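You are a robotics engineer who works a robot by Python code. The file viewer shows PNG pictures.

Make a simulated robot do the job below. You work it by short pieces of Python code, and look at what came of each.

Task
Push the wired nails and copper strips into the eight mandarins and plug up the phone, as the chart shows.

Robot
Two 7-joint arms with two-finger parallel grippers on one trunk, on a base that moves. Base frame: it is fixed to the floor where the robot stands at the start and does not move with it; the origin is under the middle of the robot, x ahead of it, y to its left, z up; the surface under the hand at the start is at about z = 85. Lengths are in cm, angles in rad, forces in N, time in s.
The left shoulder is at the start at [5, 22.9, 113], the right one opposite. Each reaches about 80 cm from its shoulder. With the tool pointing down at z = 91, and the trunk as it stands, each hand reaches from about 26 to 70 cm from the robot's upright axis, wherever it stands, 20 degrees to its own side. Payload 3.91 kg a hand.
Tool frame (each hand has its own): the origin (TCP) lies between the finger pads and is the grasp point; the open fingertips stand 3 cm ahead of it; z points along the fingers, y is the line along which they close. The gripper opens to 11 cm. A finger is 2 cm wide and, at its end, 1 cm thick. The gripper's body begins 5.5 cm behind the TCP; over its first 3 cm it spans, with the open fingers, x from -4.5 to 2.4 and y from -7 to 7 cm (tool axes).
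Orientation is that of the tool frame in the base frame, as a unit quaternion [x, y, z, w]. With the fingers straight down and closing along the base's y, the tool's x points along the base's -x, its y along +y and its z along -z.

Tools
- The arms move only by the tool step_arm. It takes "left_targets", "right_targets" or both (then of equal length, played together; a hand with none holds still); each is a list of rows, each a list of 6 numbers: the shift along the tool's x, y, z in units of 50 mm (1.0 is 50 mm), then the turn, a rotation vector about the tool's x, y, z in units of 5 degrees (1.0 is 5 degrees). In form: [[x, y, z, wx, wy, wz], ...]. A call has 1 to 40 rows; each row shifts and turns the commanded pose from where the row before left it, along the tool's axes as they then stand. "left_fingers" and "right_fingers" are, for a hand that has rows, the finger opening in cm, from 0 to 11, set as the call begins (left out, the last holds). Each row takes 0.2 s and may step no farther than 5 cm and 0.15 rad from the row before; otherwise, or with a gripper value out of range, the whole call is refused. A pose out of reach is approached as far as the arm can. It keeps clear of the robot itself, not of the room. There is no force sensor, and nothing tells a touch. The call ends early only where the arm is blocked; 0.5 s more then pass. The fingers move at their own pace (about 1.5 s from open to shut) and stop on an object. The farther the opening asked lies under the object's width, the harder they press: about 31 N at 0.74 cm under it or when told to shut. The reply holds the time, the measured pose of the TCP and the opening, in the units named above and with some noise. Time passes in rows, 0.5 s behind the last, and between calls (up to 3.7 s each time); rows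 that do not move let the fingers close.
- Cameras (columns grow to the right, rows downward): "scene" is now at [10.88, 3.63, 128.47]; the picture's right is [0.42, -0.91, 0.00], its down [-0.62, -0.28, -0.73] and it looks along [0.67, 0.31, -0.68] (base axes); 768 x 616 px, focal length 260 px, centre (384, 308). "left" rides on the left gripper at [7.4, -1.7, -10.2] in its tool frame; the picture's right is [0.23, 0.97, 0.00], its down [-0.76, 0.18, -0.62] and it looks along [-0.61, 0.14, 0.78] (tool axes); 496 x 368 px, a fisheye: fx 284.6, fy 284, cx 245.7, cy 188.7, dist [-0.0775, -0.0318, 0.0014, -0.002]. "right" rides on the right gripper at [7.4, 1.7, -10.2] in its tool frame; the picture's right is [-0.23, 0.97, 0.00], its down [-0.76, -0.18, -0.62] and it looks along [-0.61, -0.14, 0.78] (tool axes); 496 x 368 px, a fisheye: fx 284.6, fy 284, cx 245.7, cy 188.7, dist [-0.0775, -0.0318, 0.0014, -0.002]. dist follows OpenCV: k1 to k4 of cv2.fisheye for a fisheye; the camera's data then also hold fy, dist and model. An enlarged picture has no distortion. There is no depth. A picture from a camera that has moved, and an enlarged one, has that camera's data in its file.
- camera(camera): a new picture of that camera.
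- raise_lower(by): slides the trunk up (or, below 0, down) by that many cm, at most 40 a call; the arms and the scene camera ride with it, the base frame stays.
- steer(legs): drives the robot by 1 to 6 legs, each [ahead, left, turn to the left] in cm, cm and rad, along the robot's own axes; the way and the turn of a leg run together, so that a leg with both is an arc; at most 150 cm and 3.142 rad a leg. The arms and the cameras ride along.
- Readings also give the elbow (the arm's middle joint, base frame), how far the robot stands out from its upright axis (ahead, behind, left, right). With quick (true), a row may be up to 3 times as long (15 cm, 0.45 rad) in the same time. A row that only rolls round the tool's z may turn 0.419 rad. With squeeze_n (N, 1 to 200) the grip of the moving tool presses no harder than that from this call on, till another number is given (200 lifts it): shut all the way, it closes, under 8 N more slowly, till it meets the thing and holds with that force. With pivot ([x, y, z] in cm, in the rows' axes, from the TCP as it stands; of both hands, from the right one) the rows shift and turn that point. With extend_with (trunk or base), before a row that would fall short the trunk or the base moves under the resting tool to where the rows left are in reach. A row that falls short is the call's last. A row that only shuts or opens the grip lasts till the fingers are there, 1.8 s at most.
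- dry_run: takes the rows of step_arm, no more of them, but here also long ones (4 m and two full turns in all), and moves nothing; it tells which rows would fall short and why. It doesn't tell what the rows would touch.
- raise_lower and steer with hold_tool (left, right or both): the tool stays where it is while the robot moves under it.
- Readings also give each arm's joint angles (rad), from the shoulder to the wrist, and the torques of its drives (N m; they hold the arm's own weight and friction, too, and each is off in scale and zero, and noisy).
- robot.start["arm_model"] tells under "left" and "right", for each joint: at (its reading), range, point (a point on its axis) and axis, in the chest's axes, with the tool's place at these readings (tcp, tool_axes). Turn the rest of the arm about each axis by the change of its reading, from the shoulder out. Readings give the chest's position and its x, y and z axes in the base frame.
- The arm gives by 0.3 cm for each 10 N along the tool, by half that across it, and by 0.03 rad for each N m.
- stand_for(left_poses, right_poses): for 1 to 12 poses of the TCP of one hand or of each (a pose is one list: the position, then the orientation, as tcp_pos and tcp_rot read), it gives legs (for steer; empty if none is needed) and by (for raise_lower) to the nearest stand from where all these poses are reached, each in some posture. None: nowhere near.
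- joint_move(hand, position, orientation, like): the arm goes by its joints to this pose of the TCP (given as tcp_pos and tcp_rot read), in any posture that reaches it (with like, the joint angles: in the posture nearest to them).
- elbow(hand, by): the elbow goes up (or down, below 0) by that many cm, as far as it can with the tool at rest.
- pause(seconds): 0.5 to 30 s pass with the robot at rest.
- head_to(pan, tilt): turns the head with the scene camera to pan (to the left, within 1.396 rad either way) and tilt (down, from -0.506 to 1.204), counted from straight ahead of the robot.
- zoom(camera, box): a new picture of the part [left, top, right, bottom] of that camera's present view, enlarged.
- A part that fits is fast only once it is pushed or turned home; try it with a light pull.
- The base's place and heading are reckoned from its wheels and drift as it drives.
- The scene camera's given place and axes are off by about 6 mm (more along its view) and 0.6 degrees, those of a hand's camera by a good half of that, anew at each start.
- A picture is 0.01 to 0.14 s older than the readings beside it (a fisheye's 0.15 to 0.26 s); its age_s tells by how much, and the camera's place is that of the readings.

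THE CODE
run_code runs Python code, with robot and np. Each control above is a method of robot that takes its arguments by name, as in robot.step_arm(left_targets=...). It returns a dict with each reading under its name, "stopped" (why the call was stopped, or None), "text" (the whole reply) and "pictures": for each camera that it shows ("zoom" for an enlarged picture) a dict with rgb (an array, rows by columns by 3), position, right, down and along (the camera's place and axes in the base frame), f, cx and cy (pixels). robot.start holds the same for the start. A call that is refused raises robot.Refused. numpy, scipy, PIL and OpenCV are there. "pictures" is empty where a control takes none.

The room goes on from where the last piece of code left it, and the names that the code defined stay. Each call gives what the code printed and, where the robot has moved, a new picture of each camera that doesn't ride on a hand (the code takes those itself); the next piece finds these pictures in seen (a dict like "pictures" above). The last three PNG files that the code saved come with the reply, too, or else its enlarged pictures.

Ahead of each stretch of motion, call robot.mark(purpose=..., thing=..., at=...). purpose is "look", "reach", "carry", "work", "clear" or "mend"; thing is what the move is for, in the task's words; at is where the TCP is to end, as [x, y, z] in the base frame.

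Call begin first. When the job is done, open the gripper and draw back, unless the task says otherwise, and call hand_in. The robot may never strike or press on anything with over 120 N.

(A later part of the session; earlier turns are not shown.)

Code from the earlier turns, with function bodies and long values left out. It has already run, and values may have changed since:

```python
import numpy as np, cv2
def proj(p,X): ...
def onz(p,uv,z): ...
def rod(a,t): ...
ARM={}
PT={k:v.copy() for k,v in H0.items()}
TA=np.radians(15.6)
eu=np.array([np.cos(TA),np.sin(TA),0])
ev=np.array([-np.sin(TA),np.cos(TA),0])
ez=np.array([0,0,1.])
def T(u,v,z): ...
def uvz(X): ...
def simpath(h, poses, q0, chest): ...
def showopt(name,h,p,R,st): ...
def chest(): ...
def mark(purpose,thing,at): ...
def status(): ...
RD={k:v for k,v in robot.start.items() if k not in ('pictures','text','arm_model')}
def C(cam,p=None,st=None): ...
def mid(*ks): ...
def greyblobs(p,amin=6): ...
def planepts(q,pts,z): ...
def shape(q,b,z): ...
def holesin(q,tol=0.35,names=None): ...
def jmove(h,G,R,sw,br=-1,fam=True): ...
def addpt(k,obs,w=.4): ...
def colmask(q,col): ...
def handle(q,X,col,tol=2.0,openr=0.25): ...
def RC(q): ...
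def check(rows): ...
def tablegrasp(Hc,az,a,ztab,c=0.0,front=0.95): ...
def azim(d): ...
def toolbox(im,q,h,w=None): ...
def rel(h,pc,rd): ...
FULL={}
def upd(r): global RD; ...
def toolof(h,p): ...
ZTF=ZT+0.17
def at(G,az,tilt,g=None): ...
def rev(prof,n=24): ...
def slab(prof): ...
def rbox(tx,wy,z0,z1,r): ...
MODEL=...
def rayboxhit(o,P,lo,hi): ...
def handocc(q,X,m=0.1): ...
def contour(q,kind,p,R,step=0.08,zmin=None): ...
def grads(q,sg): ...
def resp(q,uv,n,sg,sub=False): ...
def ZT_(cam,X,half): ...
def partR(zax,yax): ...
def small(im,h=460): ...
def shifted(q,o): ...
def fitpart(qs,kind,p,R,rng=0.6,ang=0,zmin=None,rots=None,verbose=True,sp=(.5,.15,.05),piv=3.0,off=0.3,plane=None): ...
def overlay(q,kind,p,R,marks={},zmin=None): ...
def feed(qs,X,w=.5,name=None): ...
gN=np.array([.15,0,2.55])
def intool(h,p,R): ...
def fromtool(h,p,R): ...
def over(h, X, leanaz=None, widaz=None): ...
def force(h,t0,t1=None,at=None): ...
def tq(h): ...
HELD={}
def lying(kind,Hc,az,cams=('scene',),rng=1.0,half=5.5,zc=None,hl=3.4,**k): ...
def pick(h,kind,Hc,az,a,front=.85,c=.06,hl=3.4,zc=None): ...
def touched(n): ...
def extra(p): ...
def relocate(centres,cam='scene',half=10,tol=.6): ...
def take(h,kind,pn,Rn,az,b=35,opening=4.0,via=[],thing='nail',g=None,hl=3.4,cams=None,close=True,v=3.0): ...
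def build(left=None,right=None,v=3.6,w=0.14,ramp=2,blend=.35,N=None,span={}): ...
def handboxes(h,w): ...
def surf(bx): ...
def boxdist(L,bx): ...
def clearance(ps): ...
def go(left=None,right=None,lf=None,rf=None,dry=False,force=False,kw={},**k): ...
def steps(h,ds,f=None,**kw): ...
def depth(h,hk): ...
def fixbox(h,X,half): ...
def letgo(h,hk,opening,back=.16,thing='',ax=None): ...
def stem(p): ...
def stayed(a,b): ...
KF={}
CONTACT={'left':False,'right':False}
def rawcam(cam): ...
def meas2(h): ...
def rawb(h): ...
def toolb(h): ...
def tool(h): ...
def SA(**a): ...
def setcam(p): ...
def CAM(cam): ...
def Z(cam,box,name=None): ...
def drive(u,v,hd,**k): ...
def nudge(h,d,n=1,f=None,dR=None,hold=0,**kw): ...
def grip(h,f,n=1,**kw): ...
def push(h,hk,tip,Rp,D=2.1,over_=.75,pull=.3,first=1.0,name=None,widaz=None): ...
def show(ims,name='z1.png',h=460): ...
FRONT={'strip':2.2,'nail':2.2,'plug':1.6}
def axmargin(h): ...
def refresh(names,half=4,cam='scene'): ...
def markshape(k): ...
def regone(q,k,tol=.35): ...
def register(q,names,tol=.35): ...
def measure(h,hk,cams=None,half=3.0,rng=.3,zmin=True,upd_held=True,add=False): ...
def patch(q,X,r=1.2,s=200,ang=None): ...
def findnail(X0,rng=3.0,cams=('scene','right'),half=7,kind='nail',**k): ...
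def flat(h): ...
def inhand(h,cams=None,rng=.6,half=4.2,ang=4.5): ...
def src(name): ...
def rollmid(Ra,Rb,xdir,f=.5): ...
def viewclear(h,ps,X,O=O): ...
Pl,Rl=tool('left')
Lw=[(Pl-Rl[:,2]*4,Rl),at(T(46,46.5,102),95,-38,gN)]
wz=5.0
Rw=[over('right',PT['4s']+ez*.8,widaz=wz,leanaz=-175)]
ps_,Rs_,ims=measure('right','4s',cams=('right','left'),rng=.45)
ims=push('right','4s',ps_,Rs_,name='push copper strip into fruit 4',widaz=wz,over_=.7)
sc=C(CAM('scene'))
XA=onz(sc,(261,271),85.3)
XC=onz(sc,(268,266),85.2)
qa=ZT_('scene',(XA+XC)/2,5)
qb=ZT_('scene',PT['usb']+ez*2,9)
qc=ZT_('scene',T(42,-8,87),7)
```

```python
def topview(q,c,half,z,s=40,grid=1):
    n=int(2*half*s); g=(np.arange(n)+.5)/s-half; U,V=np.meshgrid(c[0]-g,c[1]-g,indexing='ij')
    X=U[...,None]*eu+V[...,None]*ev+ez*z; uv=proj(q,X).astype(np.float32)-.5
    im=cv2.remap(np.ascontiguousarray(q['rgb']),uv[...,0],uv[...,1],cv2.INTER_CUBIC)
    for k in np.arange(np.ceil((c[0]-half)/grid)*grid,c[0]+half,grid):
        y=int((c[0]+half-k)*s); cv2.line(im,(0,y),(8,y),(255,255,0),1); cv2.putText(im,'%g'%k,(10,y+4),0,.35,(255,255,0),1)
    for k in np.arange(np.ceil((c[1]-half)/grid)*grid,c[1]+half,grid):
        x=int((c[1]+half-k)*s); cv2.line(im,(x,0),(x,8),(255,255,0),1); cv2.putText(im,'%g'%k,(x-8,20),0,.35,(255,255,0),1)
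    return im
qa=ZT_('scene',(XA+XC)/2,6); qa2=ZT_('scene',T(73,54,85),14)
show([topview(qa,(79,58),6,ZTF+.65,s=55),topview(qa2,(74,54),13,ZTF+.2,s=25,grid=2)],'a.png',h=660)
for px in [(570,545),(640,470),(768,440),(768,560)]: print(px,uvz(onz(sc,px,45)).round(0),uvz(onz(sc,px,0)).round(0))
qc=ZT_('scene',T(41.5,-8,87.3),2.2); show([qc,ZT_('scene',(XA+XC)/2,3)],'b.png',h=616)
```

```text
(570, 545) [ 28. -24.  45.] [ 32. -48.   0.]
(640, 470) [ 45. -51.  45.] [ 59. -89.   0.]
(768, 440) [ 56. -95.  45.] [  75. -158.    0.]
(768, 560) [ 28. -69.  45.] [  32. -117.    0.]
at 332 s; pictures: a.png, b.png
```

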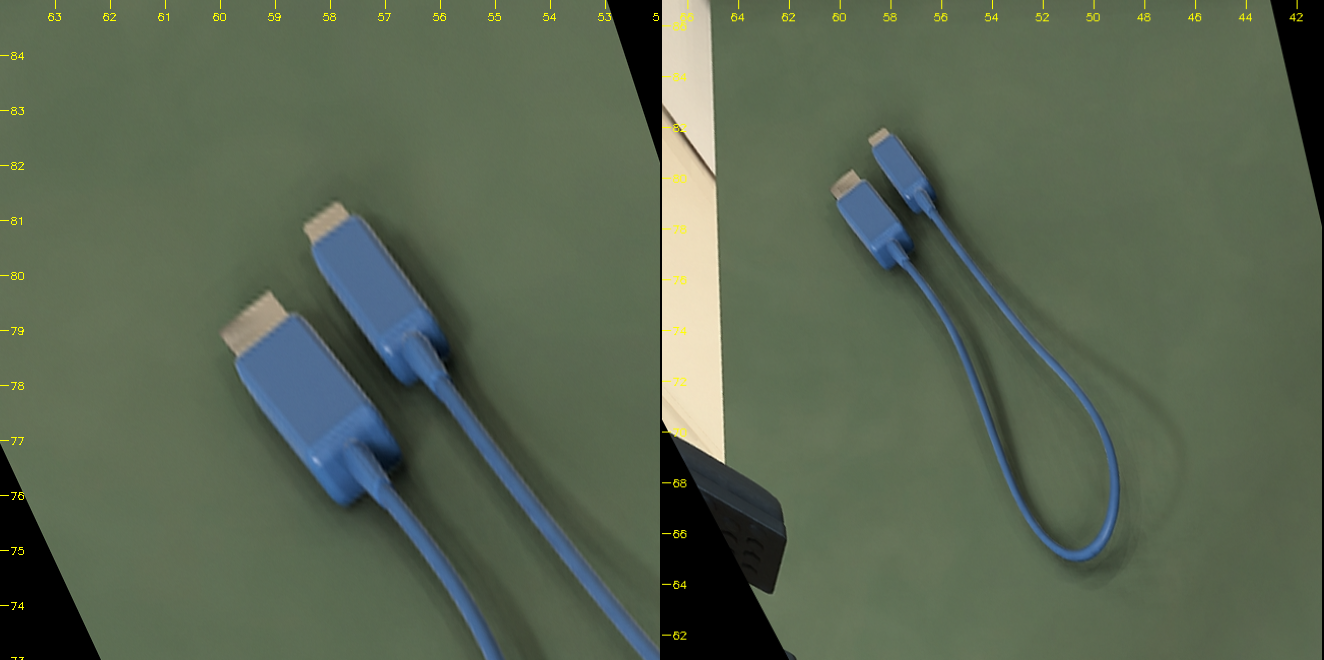

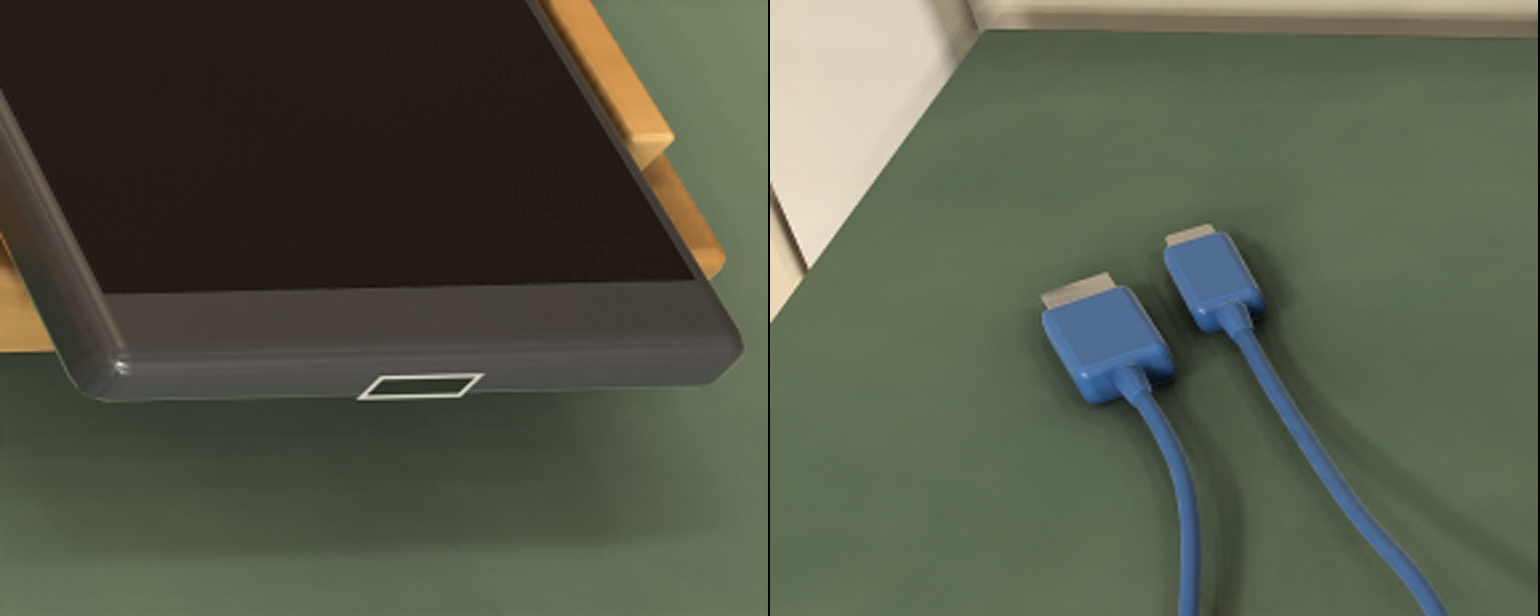

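```python
print(ARM['left']['rng'].T)
def stand(u,v,hd,z=113): return T(u,v,z),rod(ez,TA+np.radians(hd))
HC=T(79.7,57.15,85.2); azC=37
for a in (45,55):
    pg,Rg=tablegrasp(HC,azC,a,ZTF,c=.08,front=1.1); showopt('pick%d'%a,'left',pg,Rg,chest())
for s in [(-3,-10,0),(-2,0,-15),(0,8,-25),(-4,-18,0),(-4,-22,10)]:
    st=stand(*s); print('--',s)
    for a in (45,55):
        pg,Rg=tablegrasp(T(39.5,-8,87.3),4.7,a,87.0,c=.08,front=1.1); showopt('phone%d'%a,'left',pg,Rg,st)
    showopt('usb','right',*at(PT['usb']+ez*1.3,-85,-38,gN),st)
```

```text
[[-1.15 -0.4  -2.57  0.03 -2.86 -2.01 -3.  ]
 [ 2.97  2.57  2.57  2.51  2.86  2.01  3.  ]]
pick45 left wrist [ 60.  28. -12.] L 56.5
    br 1 sw [60, 80, 100, 120, 140] best 100 [ 1.43  0.53 -1.75  0.92 -2.32  1.01  1.38] 0.54
    br -1 sw [20, 40, 60, 80, 100, 120, 140] best 60 [ 1.1   0.46 -0.96  0.92  0.33 -1.18 -2.05] 0.83
pick55 left wrist [ 58.  26. -15.] L 55.2
    br 1 sw [80, 100, 120, 140] best 120 [ 1.56  0.49 -2.15  1.02 -2.39  0.92  1.77] 0.41
    br -1 sw [40, 60, 80, 100, 120, 140] best 60 [ 1.02  0.48 -0.95  1.02  0.1  -1.14 -1.91] 0.87
-- (-3, -10, 0)
phone45 left wrist [ 27.   1. -10.] L 32.9
    br 1 sw [80, 100, 120, 140] best 120 [ 1.84  0.1  -2.14  2.14 -2.3   1.45  2.31] 0.38
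    br -1 sw [80, 100, 120, 140] best 120 [ 1.84  0.1  -2.14  2.14  0.84 -1.45 -0.83] 0.38
phone55 left wrist [ 25.   1. -12.] L 32.5
    br 1 sw [100, 120, 140] best 120 [ 1.78  0.04 -2.19  2.15 -2.47  1.62  2.42] 0.36
    br -1 sw [80, 100, 120, 140] best 120 [ 1.78  0.04 -2.19  2.15  0.67 -1.62 -0.73] 0.36
usb right wrist [56. -2. -5.] L 55.0
    br 1 sw [0, 20, 40, 60, 80, 100, 120, 140] best 80 [ 1.41  0.11 -1.44  1.03 -1.28  1.11  2.29] 0.51
    br -1 sw [0, 20, 40, 60, 80, 100, 120] best 80 [ 1.41  0.11 -1.44  1.03  1.86 -1.11 -0.85] 0.51
-- (-2, 0, -15)
phone45 left wrist [ 28.  -2. -10.] L 35.2
    br 1 sw [80, 100, 120, 140] best 120 [ 1.83  0.02 -2.11  2.04 -2.13  1.57  2.47] 0.42
    br -1 sw [80, 100, 120, 140] best 120 [ 1.83  0.02 -2.11  2.04  1.02 -1.57 -0.67] 0.42
phone55 left wrist [ 26.  -3. -12.] L 35.3
    br 1 sw [100, 120, 140] best 120 [ 1.77 -0.06 -2.16  2.04 -2.25  1.73  2.56] 0.27
    br -1 sw [100, 120, 140] best 120 [ 1.77 -0.06 -2.16  2.04  0.9  -1.73 -0.58] 0.27
usb right wrist [56.  3. -5.] L 57.0
    br 1 sw [20, 40, 60, 80, 100, 120, 140] best 80 [ 1.42 -0.05 -1.45  0.87 -1.18  1.24  2.02] 0.36
    br -1 sw [20, 40, 60, 80, 100, 120] best 80 [ 1.42 -0.05 -1.45  0.87  1.96 -1.24 -1.12] 0.36
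-- (0, 8, -25)
phone45 left wrist [ 29.  -5. -10.] L 38.5
    br 1 sw [100, 120, 140] best 120 [ 1.81 -0.06 -2.09  1.91 -1.99  1.63  2.54] 0.34
    br -1 sw [100, 120, 140] best 120 [ 1.81 -0.06 -2.09  1.91  1.15 -1.63 -0.61] 0.34
phone55 left wrist [ 27.  -6. -12.] L 39.0
    br 1 sw [100, 120, 140] best 120 [ 1.76 -0.14 -2.13  1.89 -2.1   1.78  2.61] 0.23
    br -1 sw [100, 120, 140] best 120 [ 1.76 -0.14 -2.13  1.89  1.05 -1.78 -0.53] 0.23
usb right wrist [56.  4. -5.] L 57.9
    br 1 sw [20, 40, 60, 80, 100, 120, 140] best 80 [ 1.43 -0.11 -1.46  0.78 -1.13  1.35  1.85] 0.29
    br -1 sw [20, 40, 60, 80, 100, 120] best 80 [ 1.43 -0.11 -1.46  0.78  2.01 -1.35 -1.29] 0.29
-- (-4, -18, 0)
phone45 left wrist [ 28.   9. -10.] L 29.0
    br 1 sw [80, 100, 120, 140] best 100 [ 1.57  0.54 -1.95  2.29 -2.57  1.57  1.98] 0.23
    br -1 sw [80, 100, 120, 140] best 80 [ 1.21  0.6  -1.6   2.29  0.41 -1.72 -1.45] 0.23
phone55 left wrist [ 26.   9. -12.] L 28.4
    br 1 sw [100, 120, 140] best 120 [ 1.8   0.32 -2.29  2.31 -2.66  1.57  2.35] 0.2
    br -1 sw [80, 100, 120, 140] best 80 [ 1.16  0.59 -1.69  2.31  0.15 -1.77 -1.4 ] 0.21
usb right wrist [57.  6. -5.] L 59.4
    br 1 sw [20, 40, 60, 80, 100, 120, 140] best 80 [ 1.44 -0.22 -1.46  0.6  -1.23  1.13  2.17] 0.18
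    br -1 sw [20, 40, 60, 80, 100, 120] best 80 [ 1.44 -0.22 -1.46  0.6   1.91 -1.13 -0.97] 0.18
-- (-4, -22, 10)
phone45 left wrist [ 30.   8. -10.] L 31.0
    br 1 sw [80, 100, 120, 140] best 120 [ 1.86  0.35 -2.22  2.21 -2.5   1.24  2.1 ] 0.3
    br -1 sw [80, 100, 120, 140] best 80 [ 1.22  0.56 -1.58  2.21  0.43 -1.57 -1.59] 0.3
phone55 left wrist [ 28.   8. -12.] L 30.1
    br 1 sw [100, 120, 140] best 120 [ 1.8   0.32 -2.27  2.24 -2.74  1.41  2.23] 0.12
    br -1 sw [80, 100, 120, 140] best 80 [ 1.17  0.56 -1.67  2.24  0.15 -1.59 -1.53] 0.27
usb right wrist [57.  0. -5.] L 57.6
    br 1 sw [0, 20, 40, 60, 80, 100, 120, 140] best 80 [ 1.43 -0.02 -1.44  0.81 -1.32  1.06  2.36] 0.38
    br -1 sw [0, 20, 40, 60, 80, 100, 120] best 80 [ 1.43 -0.02 -1.44  0.81  1.82 -1.06 -0.78] 0.38
at 332 s; pictures: none, as the robot has not moved
```

```python
z=Z('scene',[520,400,768,616]); show([z],h=616)
p0=robot.start['pictures']['scene'] if 'pictures' in robot.start else None
print(robot.start['stands out'],RD['stands out'])
show([p0],'b.png',h=616)
```

```text
[46.0, 29.5, 57.5, 30.9] [43.7, 29.5, 59.6, 29.5]
at 332 s; pictures: z1.png, b.png
```

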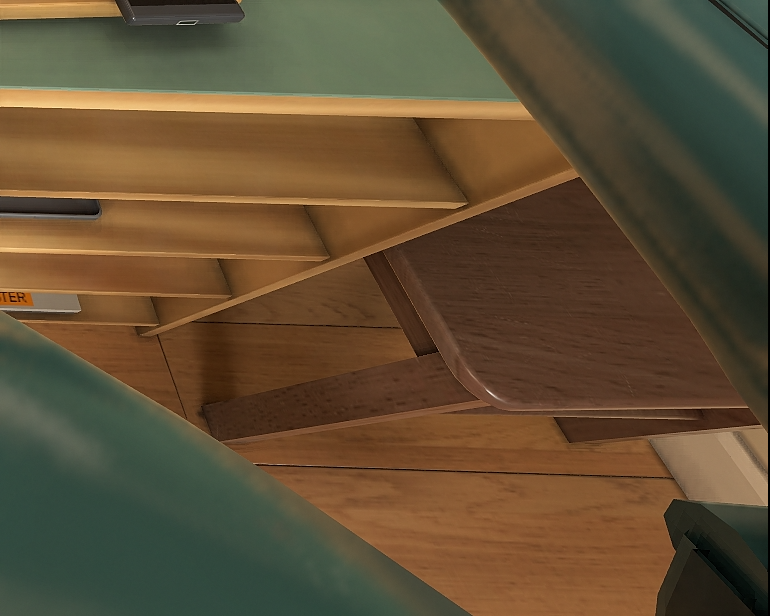

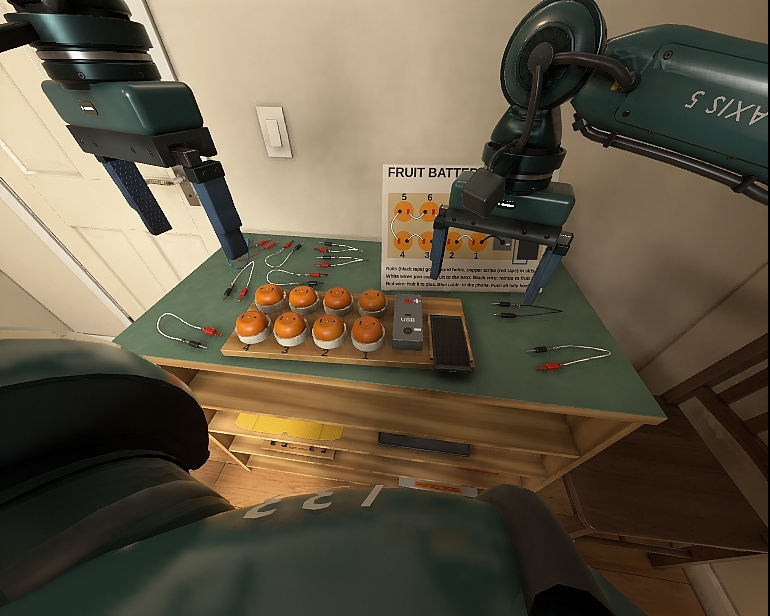

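```python
def plugmodel(mw,mt,ml,bw,bt,bl,r,mr=.02):
    return [rbox(mt,mw,0,ml+.1,mr),rbox(bt,bw,ml,ml+bl,r),rev([(ml+bl-.05,.26),(ml+bl+.8,.19)])]
DIM={'usba':[1.2,.45,1.2,1.6,.8,2.4,.2,.02],'usbc':[.83,.25,.7,1.15,.62,2.3,.2,.1]}
for k in DIM: MODEL[k]=plugmodel(*DIM[k]); FRONT[k]=DIM[k][2]
HL={k:DIM[k][2]+DIM[k][5]/2 for k in DIM}
FULL.clear()
HC,azC,i1=lying('usbc',T(79.9,57.35,85.2),37,zc=.31,hl=HL['usbc'],half=3.5,rng=.8); print(uvz(HC),azC)
HA,azA,i2=lying('usba',T(78,58.5,85.2),37,zc=.4,hl=HL['usba'],half=3.5,rng=.8); print(uvz(HA),azA)
show(i1+i2,h=616)
pg,Rg=tablegrasp(HC,azC,50,ZTF,c=.08,front=1.1)
Lw=[(pg+ez*8-Rg[:,2]*2,Rg),(pg+ez*2.6,Rg)]
Pr,Rr=tool('right')
Rw=[(Pr-Rr[:,2]*4,Rr),at(T(38,32,102),-128,-35,gN)]
ps=go(left=Lw,right=Rw,dry=True,span={'right':(0,.7)})
Q,E,PP=simpath('left',ps['left'],RD['left_joint angles'],chest()); print(Q[::3].round(2),E.max(0)); print(uvz(PP[-1]).round(0))
```

```text
usbc tip [81.45 58.4  85.21] axis [-0.81 -0.58 -0.01] wid az 125.6 inl [(129, 0.71)] offs [0.0]
[79.94 57.32 85.2 ] 35.634338157680475
usba tip [79.78 59.9  85.28] axis [-0.79 -0.62 -0.  ] wid az 128.1 inl [(168, 0.73)] offs [0.0]
[77.89 58.42 85.28] 38.05987177305586
clear: hands 8.2 @ 0 {'left': (np.float64(2.6), 'table', 16), 'right': (np.float64(0.4), '4n', 0)} of 17
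DRY 17 rows: every row is in reach
[[ 1.95  1.41 -1.79  1.97  2.2  -1.3  -0.99]
 [ 1.93  1.19 -1.79  1.8   1.96 -1.37 -1.14]
 [ 1.9   0.99 -1.83  1.63  1.68 -1.38 -1.32]
 [ 1.86  0.81 -1.9   1.47  1.38 -1.3  -1.48]
 [ 1.78  0.66 -1.99  1.28  1.06 -1.15 -1.6 ]
 [ 1.61  0.55 -2.03  1.04  0.87 -0.96 -1.6 ]] [0. 0.]
[[ 13.  37. 113.]
 [ 13.  43. 113.]
 [ 21.  48. 113.]
 [ 40.  58. 113.]
 [ 49.  56. 110.]
 [ 67.  48. 102.]
 [ 70.  50.  99.]]
at 332 s; pictures: scene, z1.png
```

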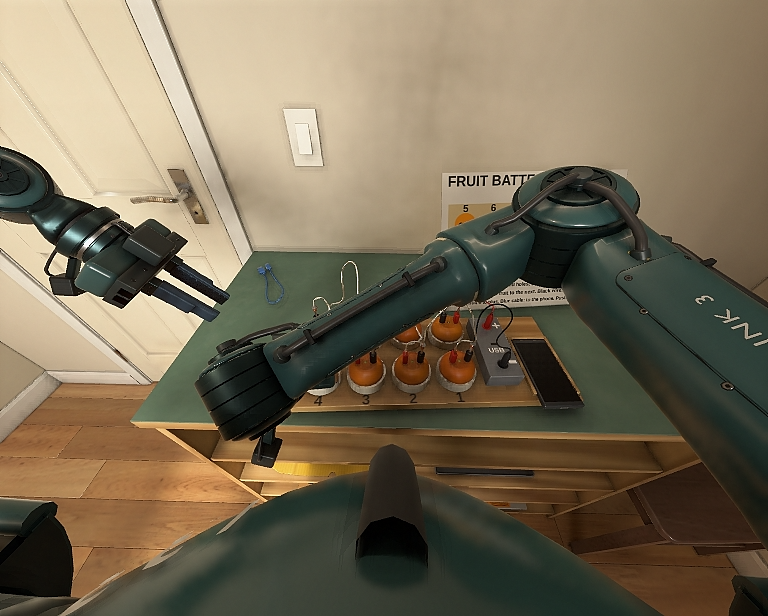

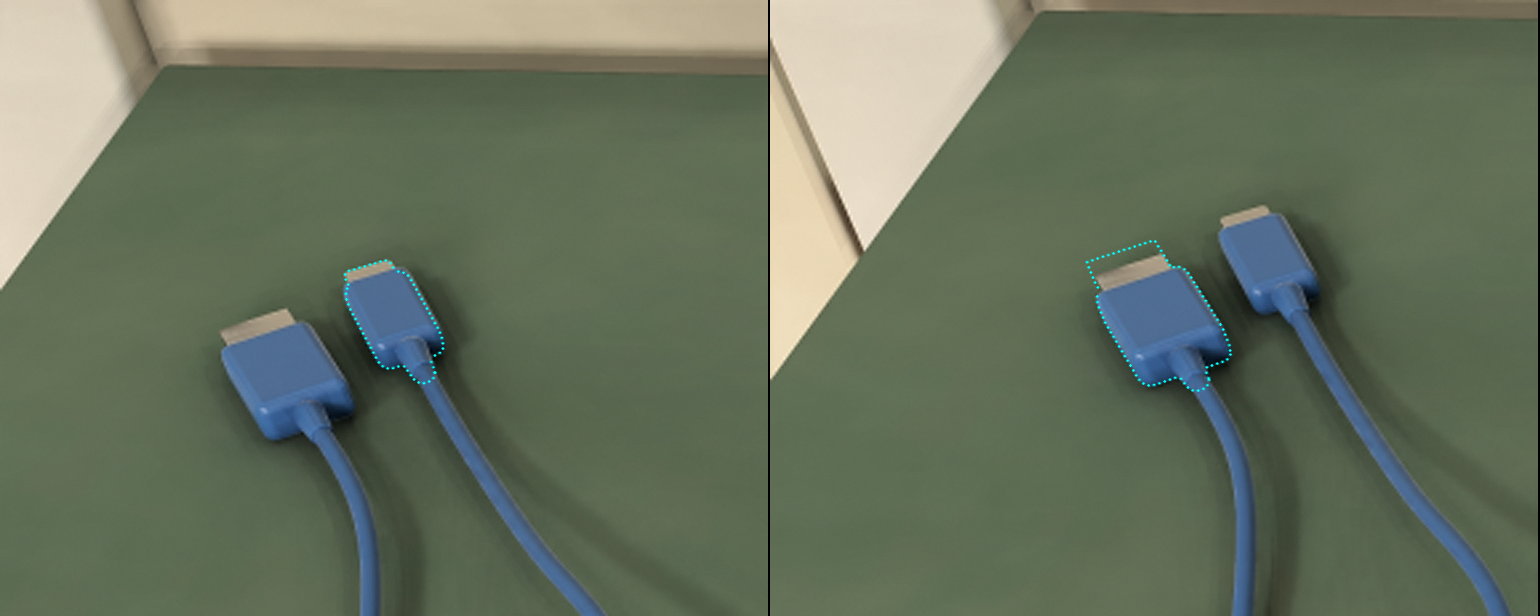

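```python
qS=ZT_('scene',(HA+HC)/2,3.2)
letgo('right','4s',1.5,back=.3,thing='copper strip in fruit 4')
Pr,Rr=tool('right')
Rw=[(Pr-Rr[:,2]*5,Rr),at(T(38,32,102),-128,-35,gN)]
mark('reach','phone plug of the blue cable',pg)
r=go(left=Lw,right=Rw,lf=2.6,span={'right':(0,.7)})
FULL.clear(); qL=ZT_('left',(HA+HC)/2,3.6); show([qL,ZT_('scene',(HA+HC)/2,5)],h=700)
```

```text
asked [ 0.   0.  -0.3] got [ 0.07  0.04 -0.24] w 0.79
right grip 1.46
clear: hands 8.2 @ 0 {'left': (np.float64(2.6), 'table', 16), 'right': (np.float64(0.0), '4s', 0)} of 17
left 17 rows; err [0.08 0.07 0.05] 0.32 deg w 2.65 q [ 1.64  0.51 -2.14  1.01  0.93 -0.91 -1.57] elb [ 40.  57. 114.]
right 17 rows; err [ 0.05 -0.03  0.08] 0.1 deg w 1.46 q [ 1.83  0.16 -1.5   2.2   1.26 -1.27  1.24] elb [ 42.  -5. 121.]
at 337 s; pictures: scene, z1.png
```

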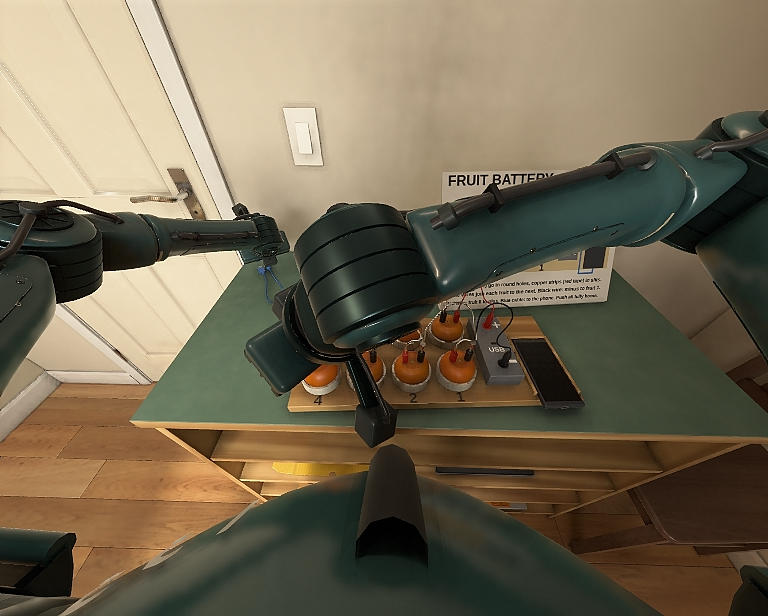

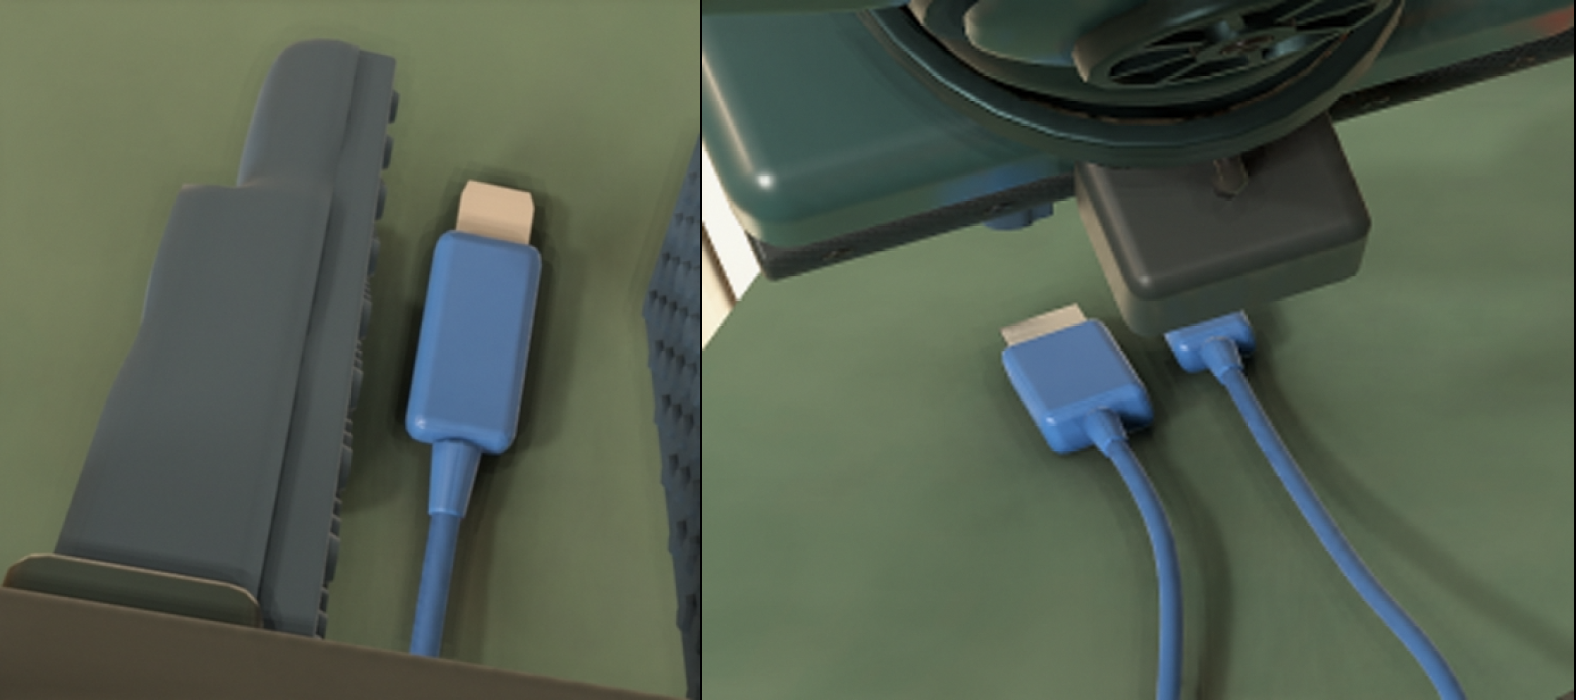

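```python
def alongview(q,c,az,half,z,s=100):
    d=T(np.cos(np.radians(az)),np.sin(np.radians(az)),0); l=np.cross(ez,d); n=int(2*half*s); g=(np.arange(n)+.5)/s-half; A,B=np.meshgrid(-g,-g,indexing='ij')
    c=np.array(c,float); c[2]=z; X=c+A[...,None]*d+B[...,None]*l; uv=proj(q,X).astype(np.float32)-.5
    im=cv2.remap(np.ascontiguousarray(q['rgb']),uv[...,0],uv[...,1],cv2.INTER_CUBIC)
    for k in np.arange(-np.floor(half),half,.5):
        y=int((half-k)*s); cv2.line(im,(0,y),(8,y),(255,255,0),1); cv2.putText(im,'%g'%k,(10,y+4),0,.35,(255,255,0),1); cv2.line(im,(y,0),(y,8),(255,255,0),1); cv2.putText(im,'%g'%k,(y-8,20),0,.35,(255,255,0),1)
    return im
qL=ZT_('left',HC,2.6)
show([alongview(qL,HC,azC,3,ZTF+.33),alongview(qS,HC,azC,3,ZTF+.62)],h=600)
```

```text
at 337 s; pictures: z1.png
```

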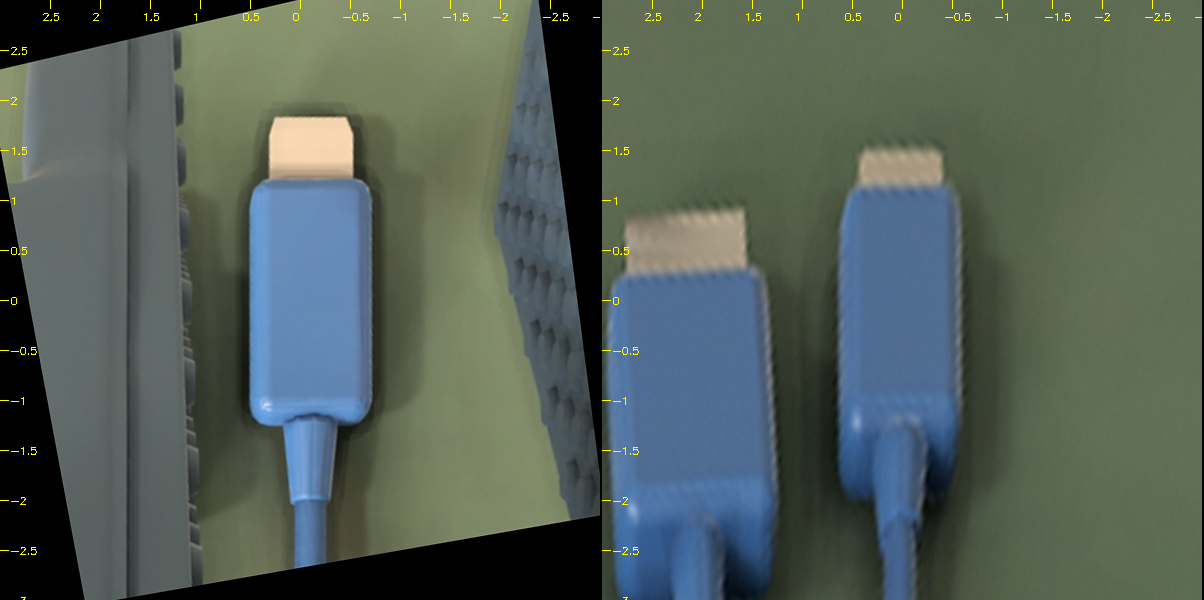

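```python
def plugmodel(mw,mt,ml,bw,bt,bl,r,ch=.06,cl=.15):
    return [slab([(0,mt-2*ch,mw-2*ch),(cl,mt,mw),(ml+.1,mt,mw)]),rbox(bt,bw,ml,ml+bl,r),rev([(ml+bl-.05,.27),(ml+bl+.8,.2)])]
DIM={'usba':[1.2,.45,1.0,1.6,.8,2.3,.18],'usbc':[.84,.25,.7,1.2,.66,2.3,.18]}
for k in DIM: MODEL[k]=plugmodel(*DIM[k]); FRONT[k]=DIM[k][2]
HL={k:DIM[k][2]+DIM[k][5]/2 for k in DIM}
d=T(np.cos(np.radians(azC)),np.sin(np.radians(azC)),0); l=np.cross(ez,d)
p,R=fitpart([qS,qL],'usbc',HC-l*.1+d*HL['usbc'],partR(-d,l),rng=.3,off=.2,sp=(.5,.03,.03)); ims=[overlay(q,'usbc',p,R) for q in (qS,qL)]
p,R=fitpart([qL],'usbc',p,R,rng=.2,off=.02,plane=.02,sp=(.5,.03,.03)); HC=p+R[:,2]*HL['usbc']; azC=azim(-R[:,2]); print(uvz(HC),azC)
show(ims+[overlay(qL,'usbc',p,R)])
d=T(np.cos(np.radians(azC)),np.sin(np.radians(azC)),0); l=np.cross(ez,d)
pg,Rg=tablegrasp(HC,azC,50,ZTF,c=.1,front=1.05)
Lw=[(pg-d*2.8-l*.62+ez*1.3,Rg),(pg-d*2.7-l*.62+ez*.2,Rg),(pg-d*1.3-l*.55+ez*.18,Rg),(pg-l*.15+ez*.15,Rg)]
ps=go(left=Lw,v=.7,dry=True)
print(np.array([[(P-pg)@d,(P-pg)@l,(P-pg)[2]] for P,_ in ps['left']]).round(2))
```

```text
usbc tip [81.42 58.32 85.27] axis [-0.81 -0.58  0.  ] wid az 125.6 inl [(128, 0.95), (188, 0.98)] offs [0.05, 0.05]
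usbc tip [81.45 58.28 85.27] axis [-0.81 -0.58  0.01] wid az 125.6 inl [(188, 0.99)] offs [0.0]
[79.94 57.2  85.28] 35.61267720686941
clear: hands 22.8 @ 6 {'left': (np.float64(0.2), 'table', 8), 'right': (np.float64(7.0), '4n', 0)} of 13
DRY 13 rows: every row is in reach
[[ 0.09  0.07  2.57]
 [-0.34 -0.03  2.38]
 [-0.91 -0.17  2.13]
 [-1.48 -0.3   1.88]
 [-2.05 -0.44  1.63]
 [-2.61 -0.58  1.35]
 [-2.75 -0.62  0.76]
 [-2.49 -0.61  0.22]
 [-1.86 -0.58  0.19]
 [-1.23 -0.51  0.18]
 [-0.61 -0.34  0.16]
 [-0.15 -0.2   0.15]
 [ 0.   -0.15  0.15]]
at 337 s; pictures: scene, z1.png
```

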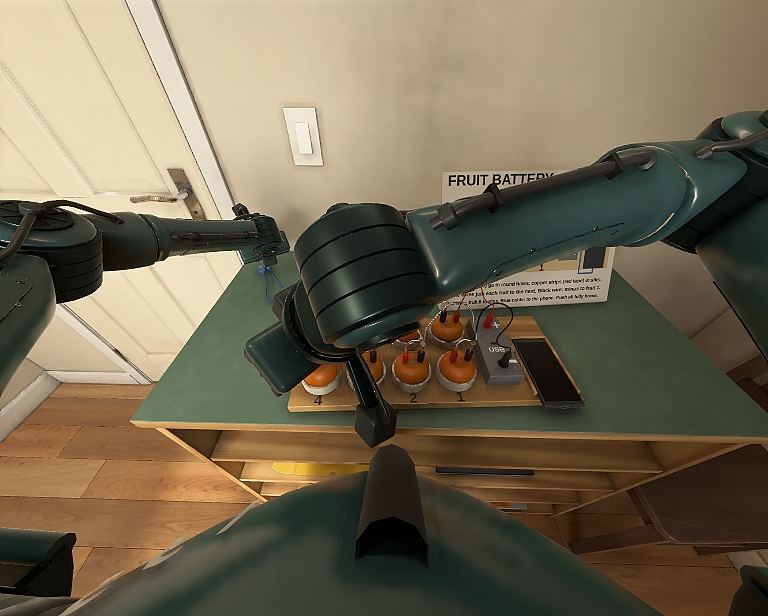

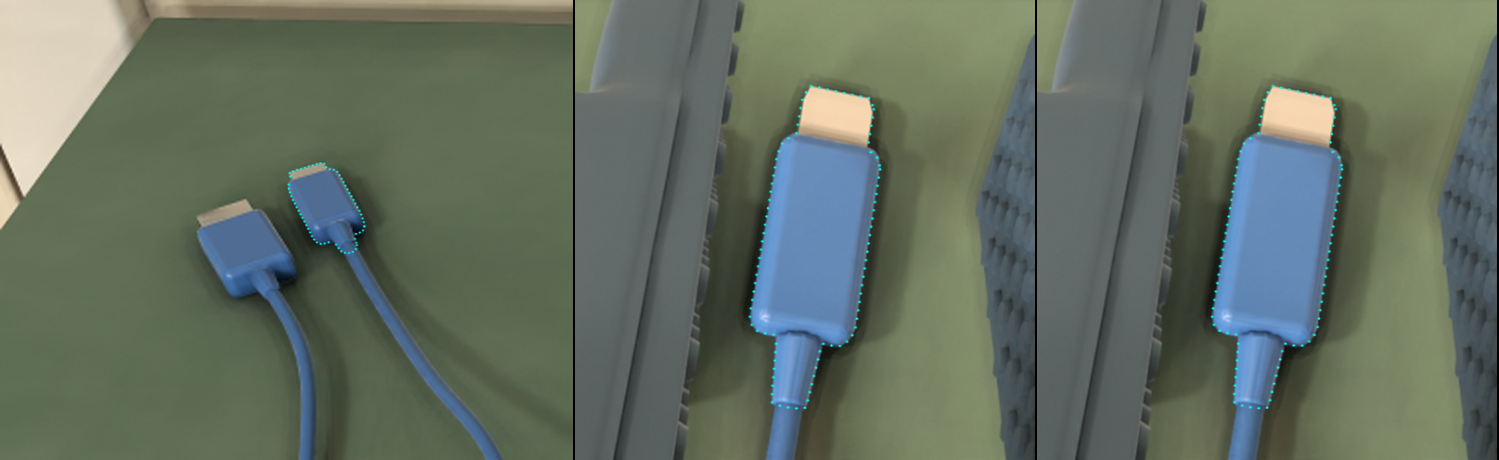

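```python
t0=tq('left'); r=go(left=Lw,v=.7); print('F',force('left',t0))
FULL.clear(); qL=ZT_('left',HC,3.0)
p,R=fitpart([qL],'usbc',HC+d*HL['usbc'],partR(-d,l),rng=.6,off=.02,plane=.02,sp=(.5,.03,.1),rots=[ez*np.radians(a) for a in (-10,-5,0,5,10)]); HC2=p+R[:,2]*HL['usbc']; print(uvz(HC2),azim(-R[:,2]),intool('left',HC2,R)[0])
show([overlay(qL,'usbc',p,R),ZT_('scene',HC,5)],h=600)
```

```text
clear: hands 22.8 @ 6 {'left': (np.float64(0.2), 'table', 8), 'right': (np.float64(7.0), '4n', 0)} of 13
  (filter reset left [-0.1  -0.29  0.45] )
left 13 rows; err [-0.1  -0.29  0.45] 0.31 deg w 2.64 q [ 1.59  0.49 -2.13  0.99  0.9  -0.9  -1.53] elb [ 41.  56. 113.]
F [ 3.55  2.76 -6.26]
usbc tip [81.6  58.52 85.31] axis [-0.81 -0.59 -0.01] wid az 126.0 inl [(186, 0.96)] offs [0.0]
[80.11 57.43 85.29] 35.95465701492602 [-0.75 -0.42  3.76]
at 340 s; pictures: scene, z1.png
```

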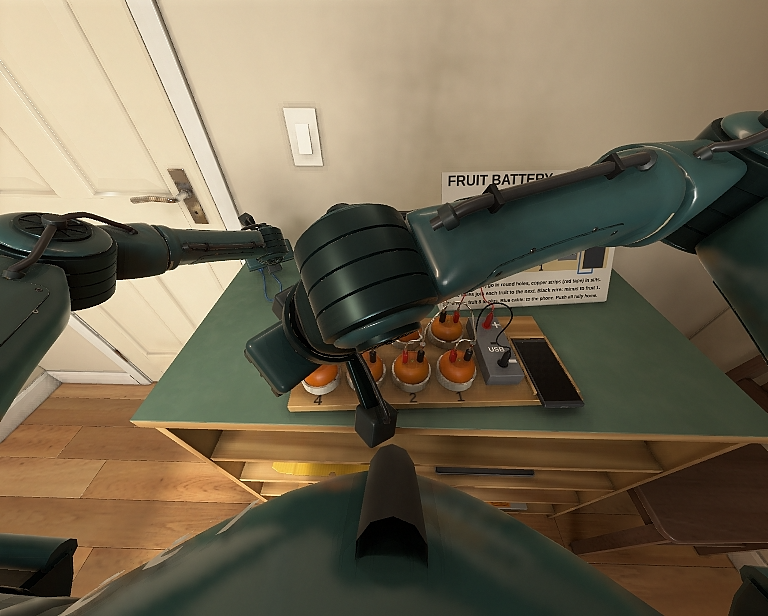

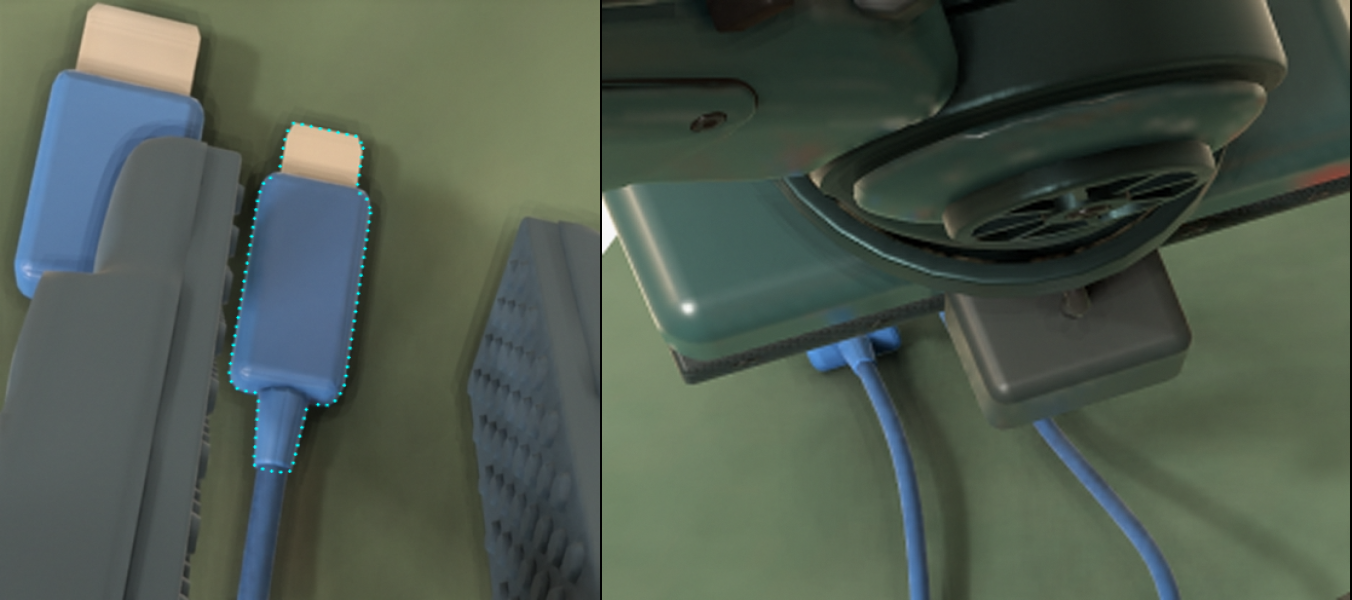

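```python
for n in ['SA','steps','nudge','tool','grip','force']: print(src(n))
HC=HC2; azC=azim(-R[:,2]); d=T(np.cos(np.radians(azC)),np.sin(np.radians(azC)),0); l=np.cross(ez,d)
qL=ZT_('left',HC+d*.8+l,4.0)
P,Rt=tool('left'); cor=P+Rt@[-1,0,3]; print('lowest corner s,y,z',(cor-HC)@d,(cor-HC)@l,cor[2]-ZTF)
show([alongview(qL,HC+d+l,azC,3.5,ZTF+.5)],h=700)
```

```text
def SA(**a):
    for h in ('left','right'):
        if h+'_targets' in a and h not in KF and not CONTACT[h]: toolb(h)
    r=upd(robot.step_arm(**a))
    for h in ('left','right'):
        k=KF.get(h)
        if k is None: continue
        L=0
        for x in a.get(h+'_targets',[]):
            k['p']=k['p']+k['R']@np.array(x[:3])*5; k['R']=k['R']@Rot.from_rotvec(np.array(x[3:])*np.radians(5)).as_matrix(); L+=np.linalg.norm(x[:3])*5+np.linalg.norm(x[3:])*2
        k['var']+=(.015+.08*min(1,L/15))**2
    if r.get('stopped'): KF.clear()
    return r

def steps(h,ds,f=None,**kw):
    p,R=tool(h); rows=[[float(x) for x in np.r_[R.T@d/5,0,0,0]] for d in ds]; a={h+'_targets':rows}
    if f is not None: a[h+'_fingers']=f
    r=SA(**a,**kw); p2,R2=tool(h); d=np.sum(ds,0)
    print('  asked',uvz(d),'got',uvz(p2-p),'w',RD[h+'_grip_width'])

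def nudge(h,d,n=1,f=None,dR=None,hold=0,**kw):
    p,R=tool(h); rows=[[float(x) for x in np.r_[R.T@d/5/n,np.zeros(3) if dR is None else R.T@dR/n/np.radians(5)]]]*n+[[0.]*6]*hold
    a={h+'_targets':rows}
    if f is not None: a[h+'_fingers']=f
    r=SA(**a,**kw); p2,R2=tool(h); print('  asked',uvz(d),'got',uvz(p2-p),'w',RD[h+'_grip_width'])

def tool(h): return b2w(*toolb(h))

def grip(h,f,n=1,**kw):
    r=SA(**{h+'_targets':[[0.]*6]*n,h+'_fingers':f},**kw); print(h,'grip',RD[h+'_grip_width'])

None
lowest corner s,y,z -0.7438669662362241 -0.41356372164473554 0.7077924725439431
at 340 s; pictures: z1.png
```

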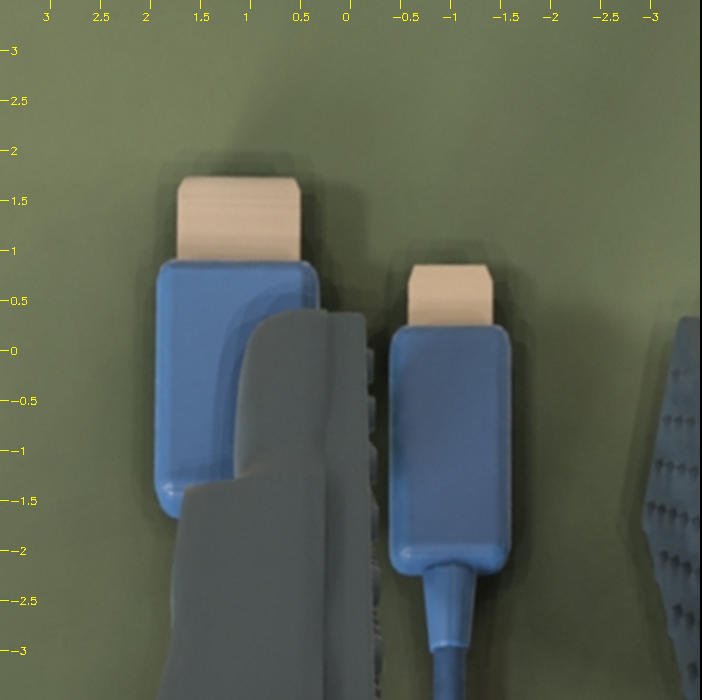

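```python
CONTACT['left']=True; P,Rt=tool('left')
mark('mend','USB plug of the blue cable: slide it off the phone plug',P+l*.6+d*.2)
steps('left',[l*.2+d*.07]*3,f=3.6); print('F',force('left',t0))
FULL.clear(); qL=ZT_('left',HC+d*.8+l,4.0)
P,Rt=tool('left'); cor=P+Rt@[-1,0,3]; print('lowest corner s,y,z',(cor-HC)@d,(cor-HC)@l,cor[2]-ZTF)
show([alongview(qL,HC+d+l,azC,3.5,ZTF+.5)],h=700)
```

```text
asked [-0.18  0.61  0.  ] got [-0.06  0.49 -0.02] w 3.58
F [-2.55  3.55 -4.27]
lowest corner s,y,z -0.506124703158887 -0.012892755548599278 0.6823433375493693
at 340 s; pictures: scene, z1.png
```

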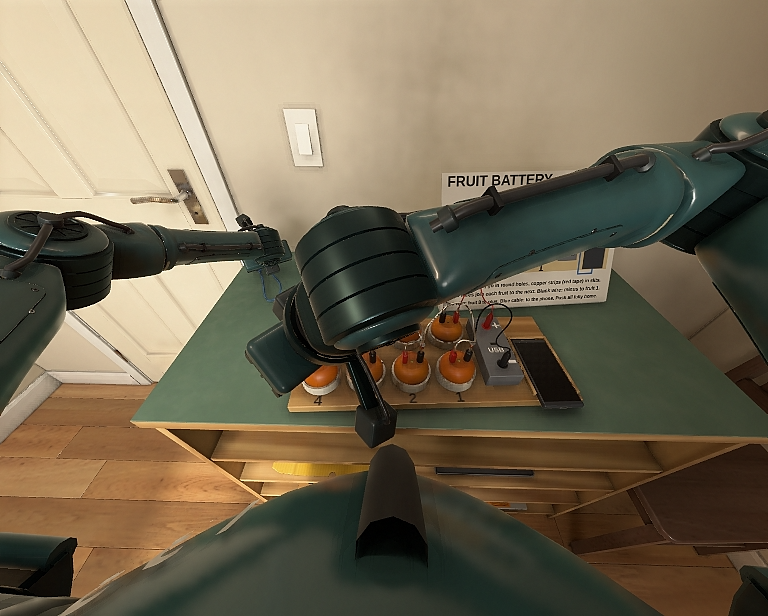

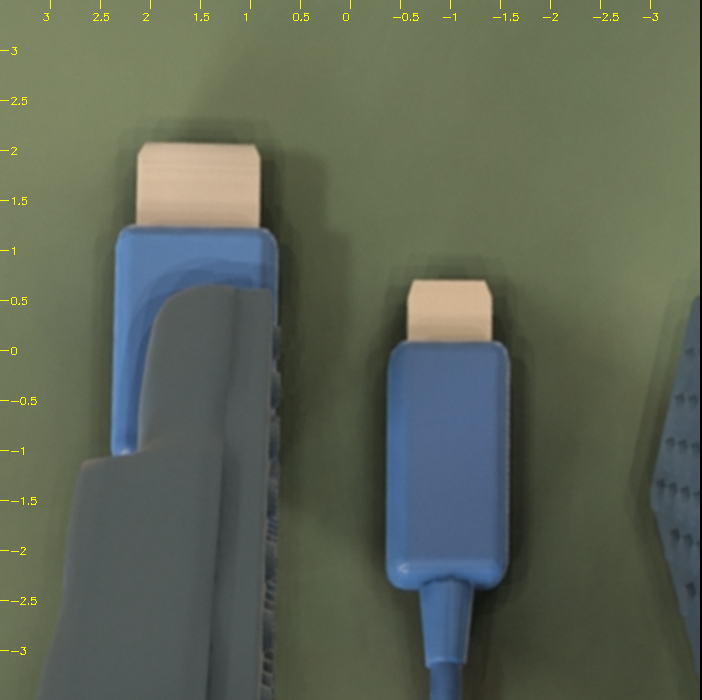

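```python
mark('mend','phone plug of the blue cable',pg)
steps('left',[ez*.6,ez*.2-l*.35-d*.15,-l*.15],f=None); CONTACT['left']=False; KF.pop('left',None); print('F',force('left',t0))
FULL.clear(); qL=ZT_('left',HC+d*.8+l,4.0)
p,R=fitpart([qL],'usbc',HC+d*HL['usbc'],partR(-d,l),rng=.6,off=.02,plane=.02,sp=(.5,.03,.1),rots=[ez*np.radians(a) for a in (-5,0,5)]); HC=p+R[:,2]*HL['usbc']; azC=azim(-R[:,2]); print(uvz(HC),azC)
d=T(np.cos(np.radians(azC)),np.sin(np.radians(azC)),0); l=np.cross(ez,d)
P,Rt=tool('left'); cor=P+Rt@[-1,0,3]; print('lowest corner s,y,z',(cor-HC)@d,(cor-HC)@l,cor[2]-ZTF)
show([alongview(qL,HC,azC,3.5,ZTF+.45)],h=700)
```

```text
asked [ 0.17 -0.49  0.8 ] got [ 0.12 -0.11  0.4 ] w 3.62
F [-3.52 -0.53  2.2 ]
usbc tip [81.55 58.34 85.34] axis [-0.81 -0.59 -0.02] wid az 126.1 inl [(187, 0.99)] offs [0.0]
[80.05 57.25 85.31] 36.085873881435994
lowest corner s,y,z -0.3436824365666467 -0.047612129692660356 1.0718158524161652
at 341 s; pictures: scene, z1.png
```

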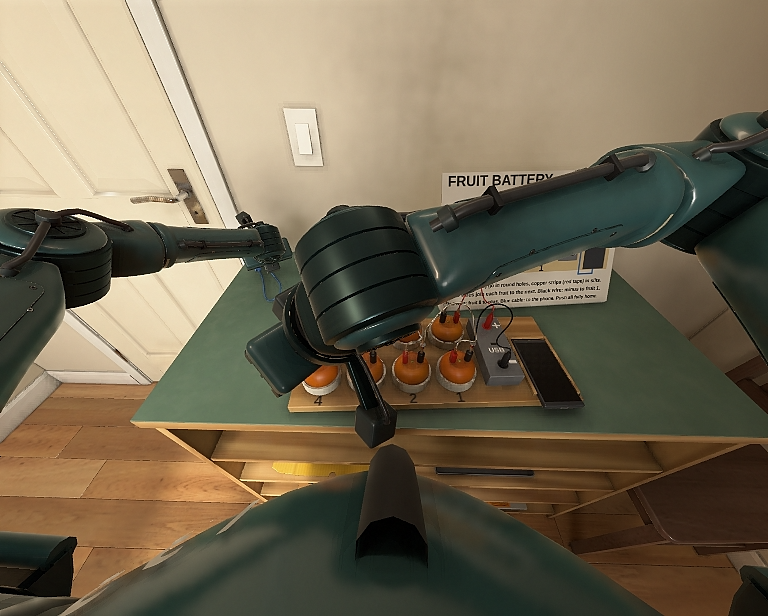

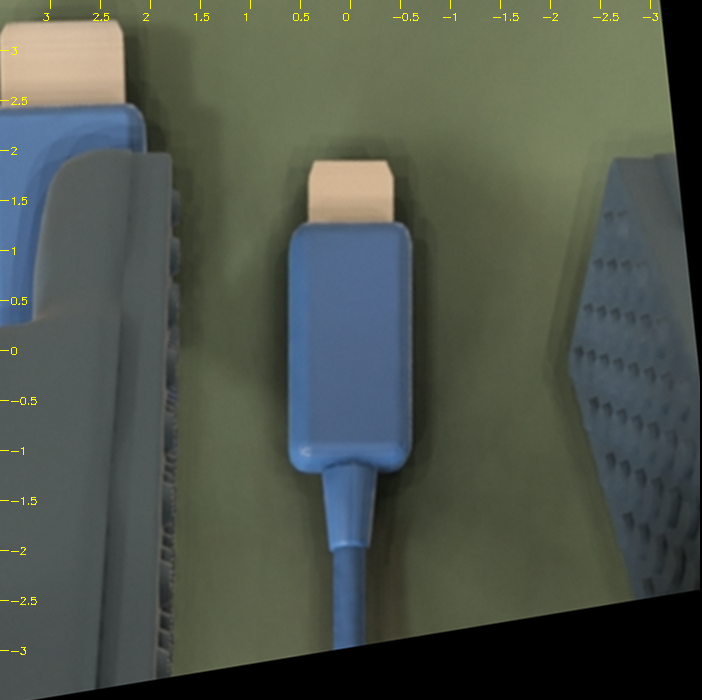

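```python
pg,Rg=tablegrasp(HC,azC,50,ZTF,c=.17,front=1.05); pg=pg-l*.08; P,Rt=tool('left'); dd=pg-P; t0=tq('left')
mark('reach','phone plug of the blue cable',pg)
hz=dd-ez*dd[2]
steps('left',[hz/2,hz/2,ez*dd[2]*.35,ez*dd[2]*.4,ez*dd[2]*.25],f=1.85); F=force('left',t0); print('F',F)
P,Rt=tool('left'); cor=P+Rt@[-1,0,3]; print('lowest corner s,y,z',(cor-HC)@d,(cor-HC)@l,cor[2]-ZTF)
FULL.clear(); ims=[ZT_('left',HC,3)]
if cor[2]-ZTF<.32 and F[2]>-4:
    grip('left',0); P,Rt=tool('left'); H2=HC-Rt[:,1]*((HC-P)@Rt[:,1]); HELD['left']=('usbc',)+intool('left',H2+d*HL['usbc'],partR(-d,l))
    FULL.clear(); ims+=inhand('left',cams=('left',),rng=.3,half=3,ang=0)
show(ims,h=600)
```

```text
asked [ 0.12  0.01 -0.9 ] got [ 0.13 -0.01 -0.91] w 1.82
F [ 2.95  0.95 -1.36]
lowest corner s,y,z -0.2430583124471172 -0.13420110230747823 0.16050545172630848
left grip 1.11
usbc tip [81.74 58.16 85.34] axis [-0.82 -0.58 -0.  ] wid az 125.2 inl [(54, 1.0)] offs [0.0]
left in hand [0.6  0.09 4.45] slip [0.05 0.08 0.02] 0.5 b 40.2
  margin [0.15 1.45]
at 344 s; pictures: scene, z1.png
```

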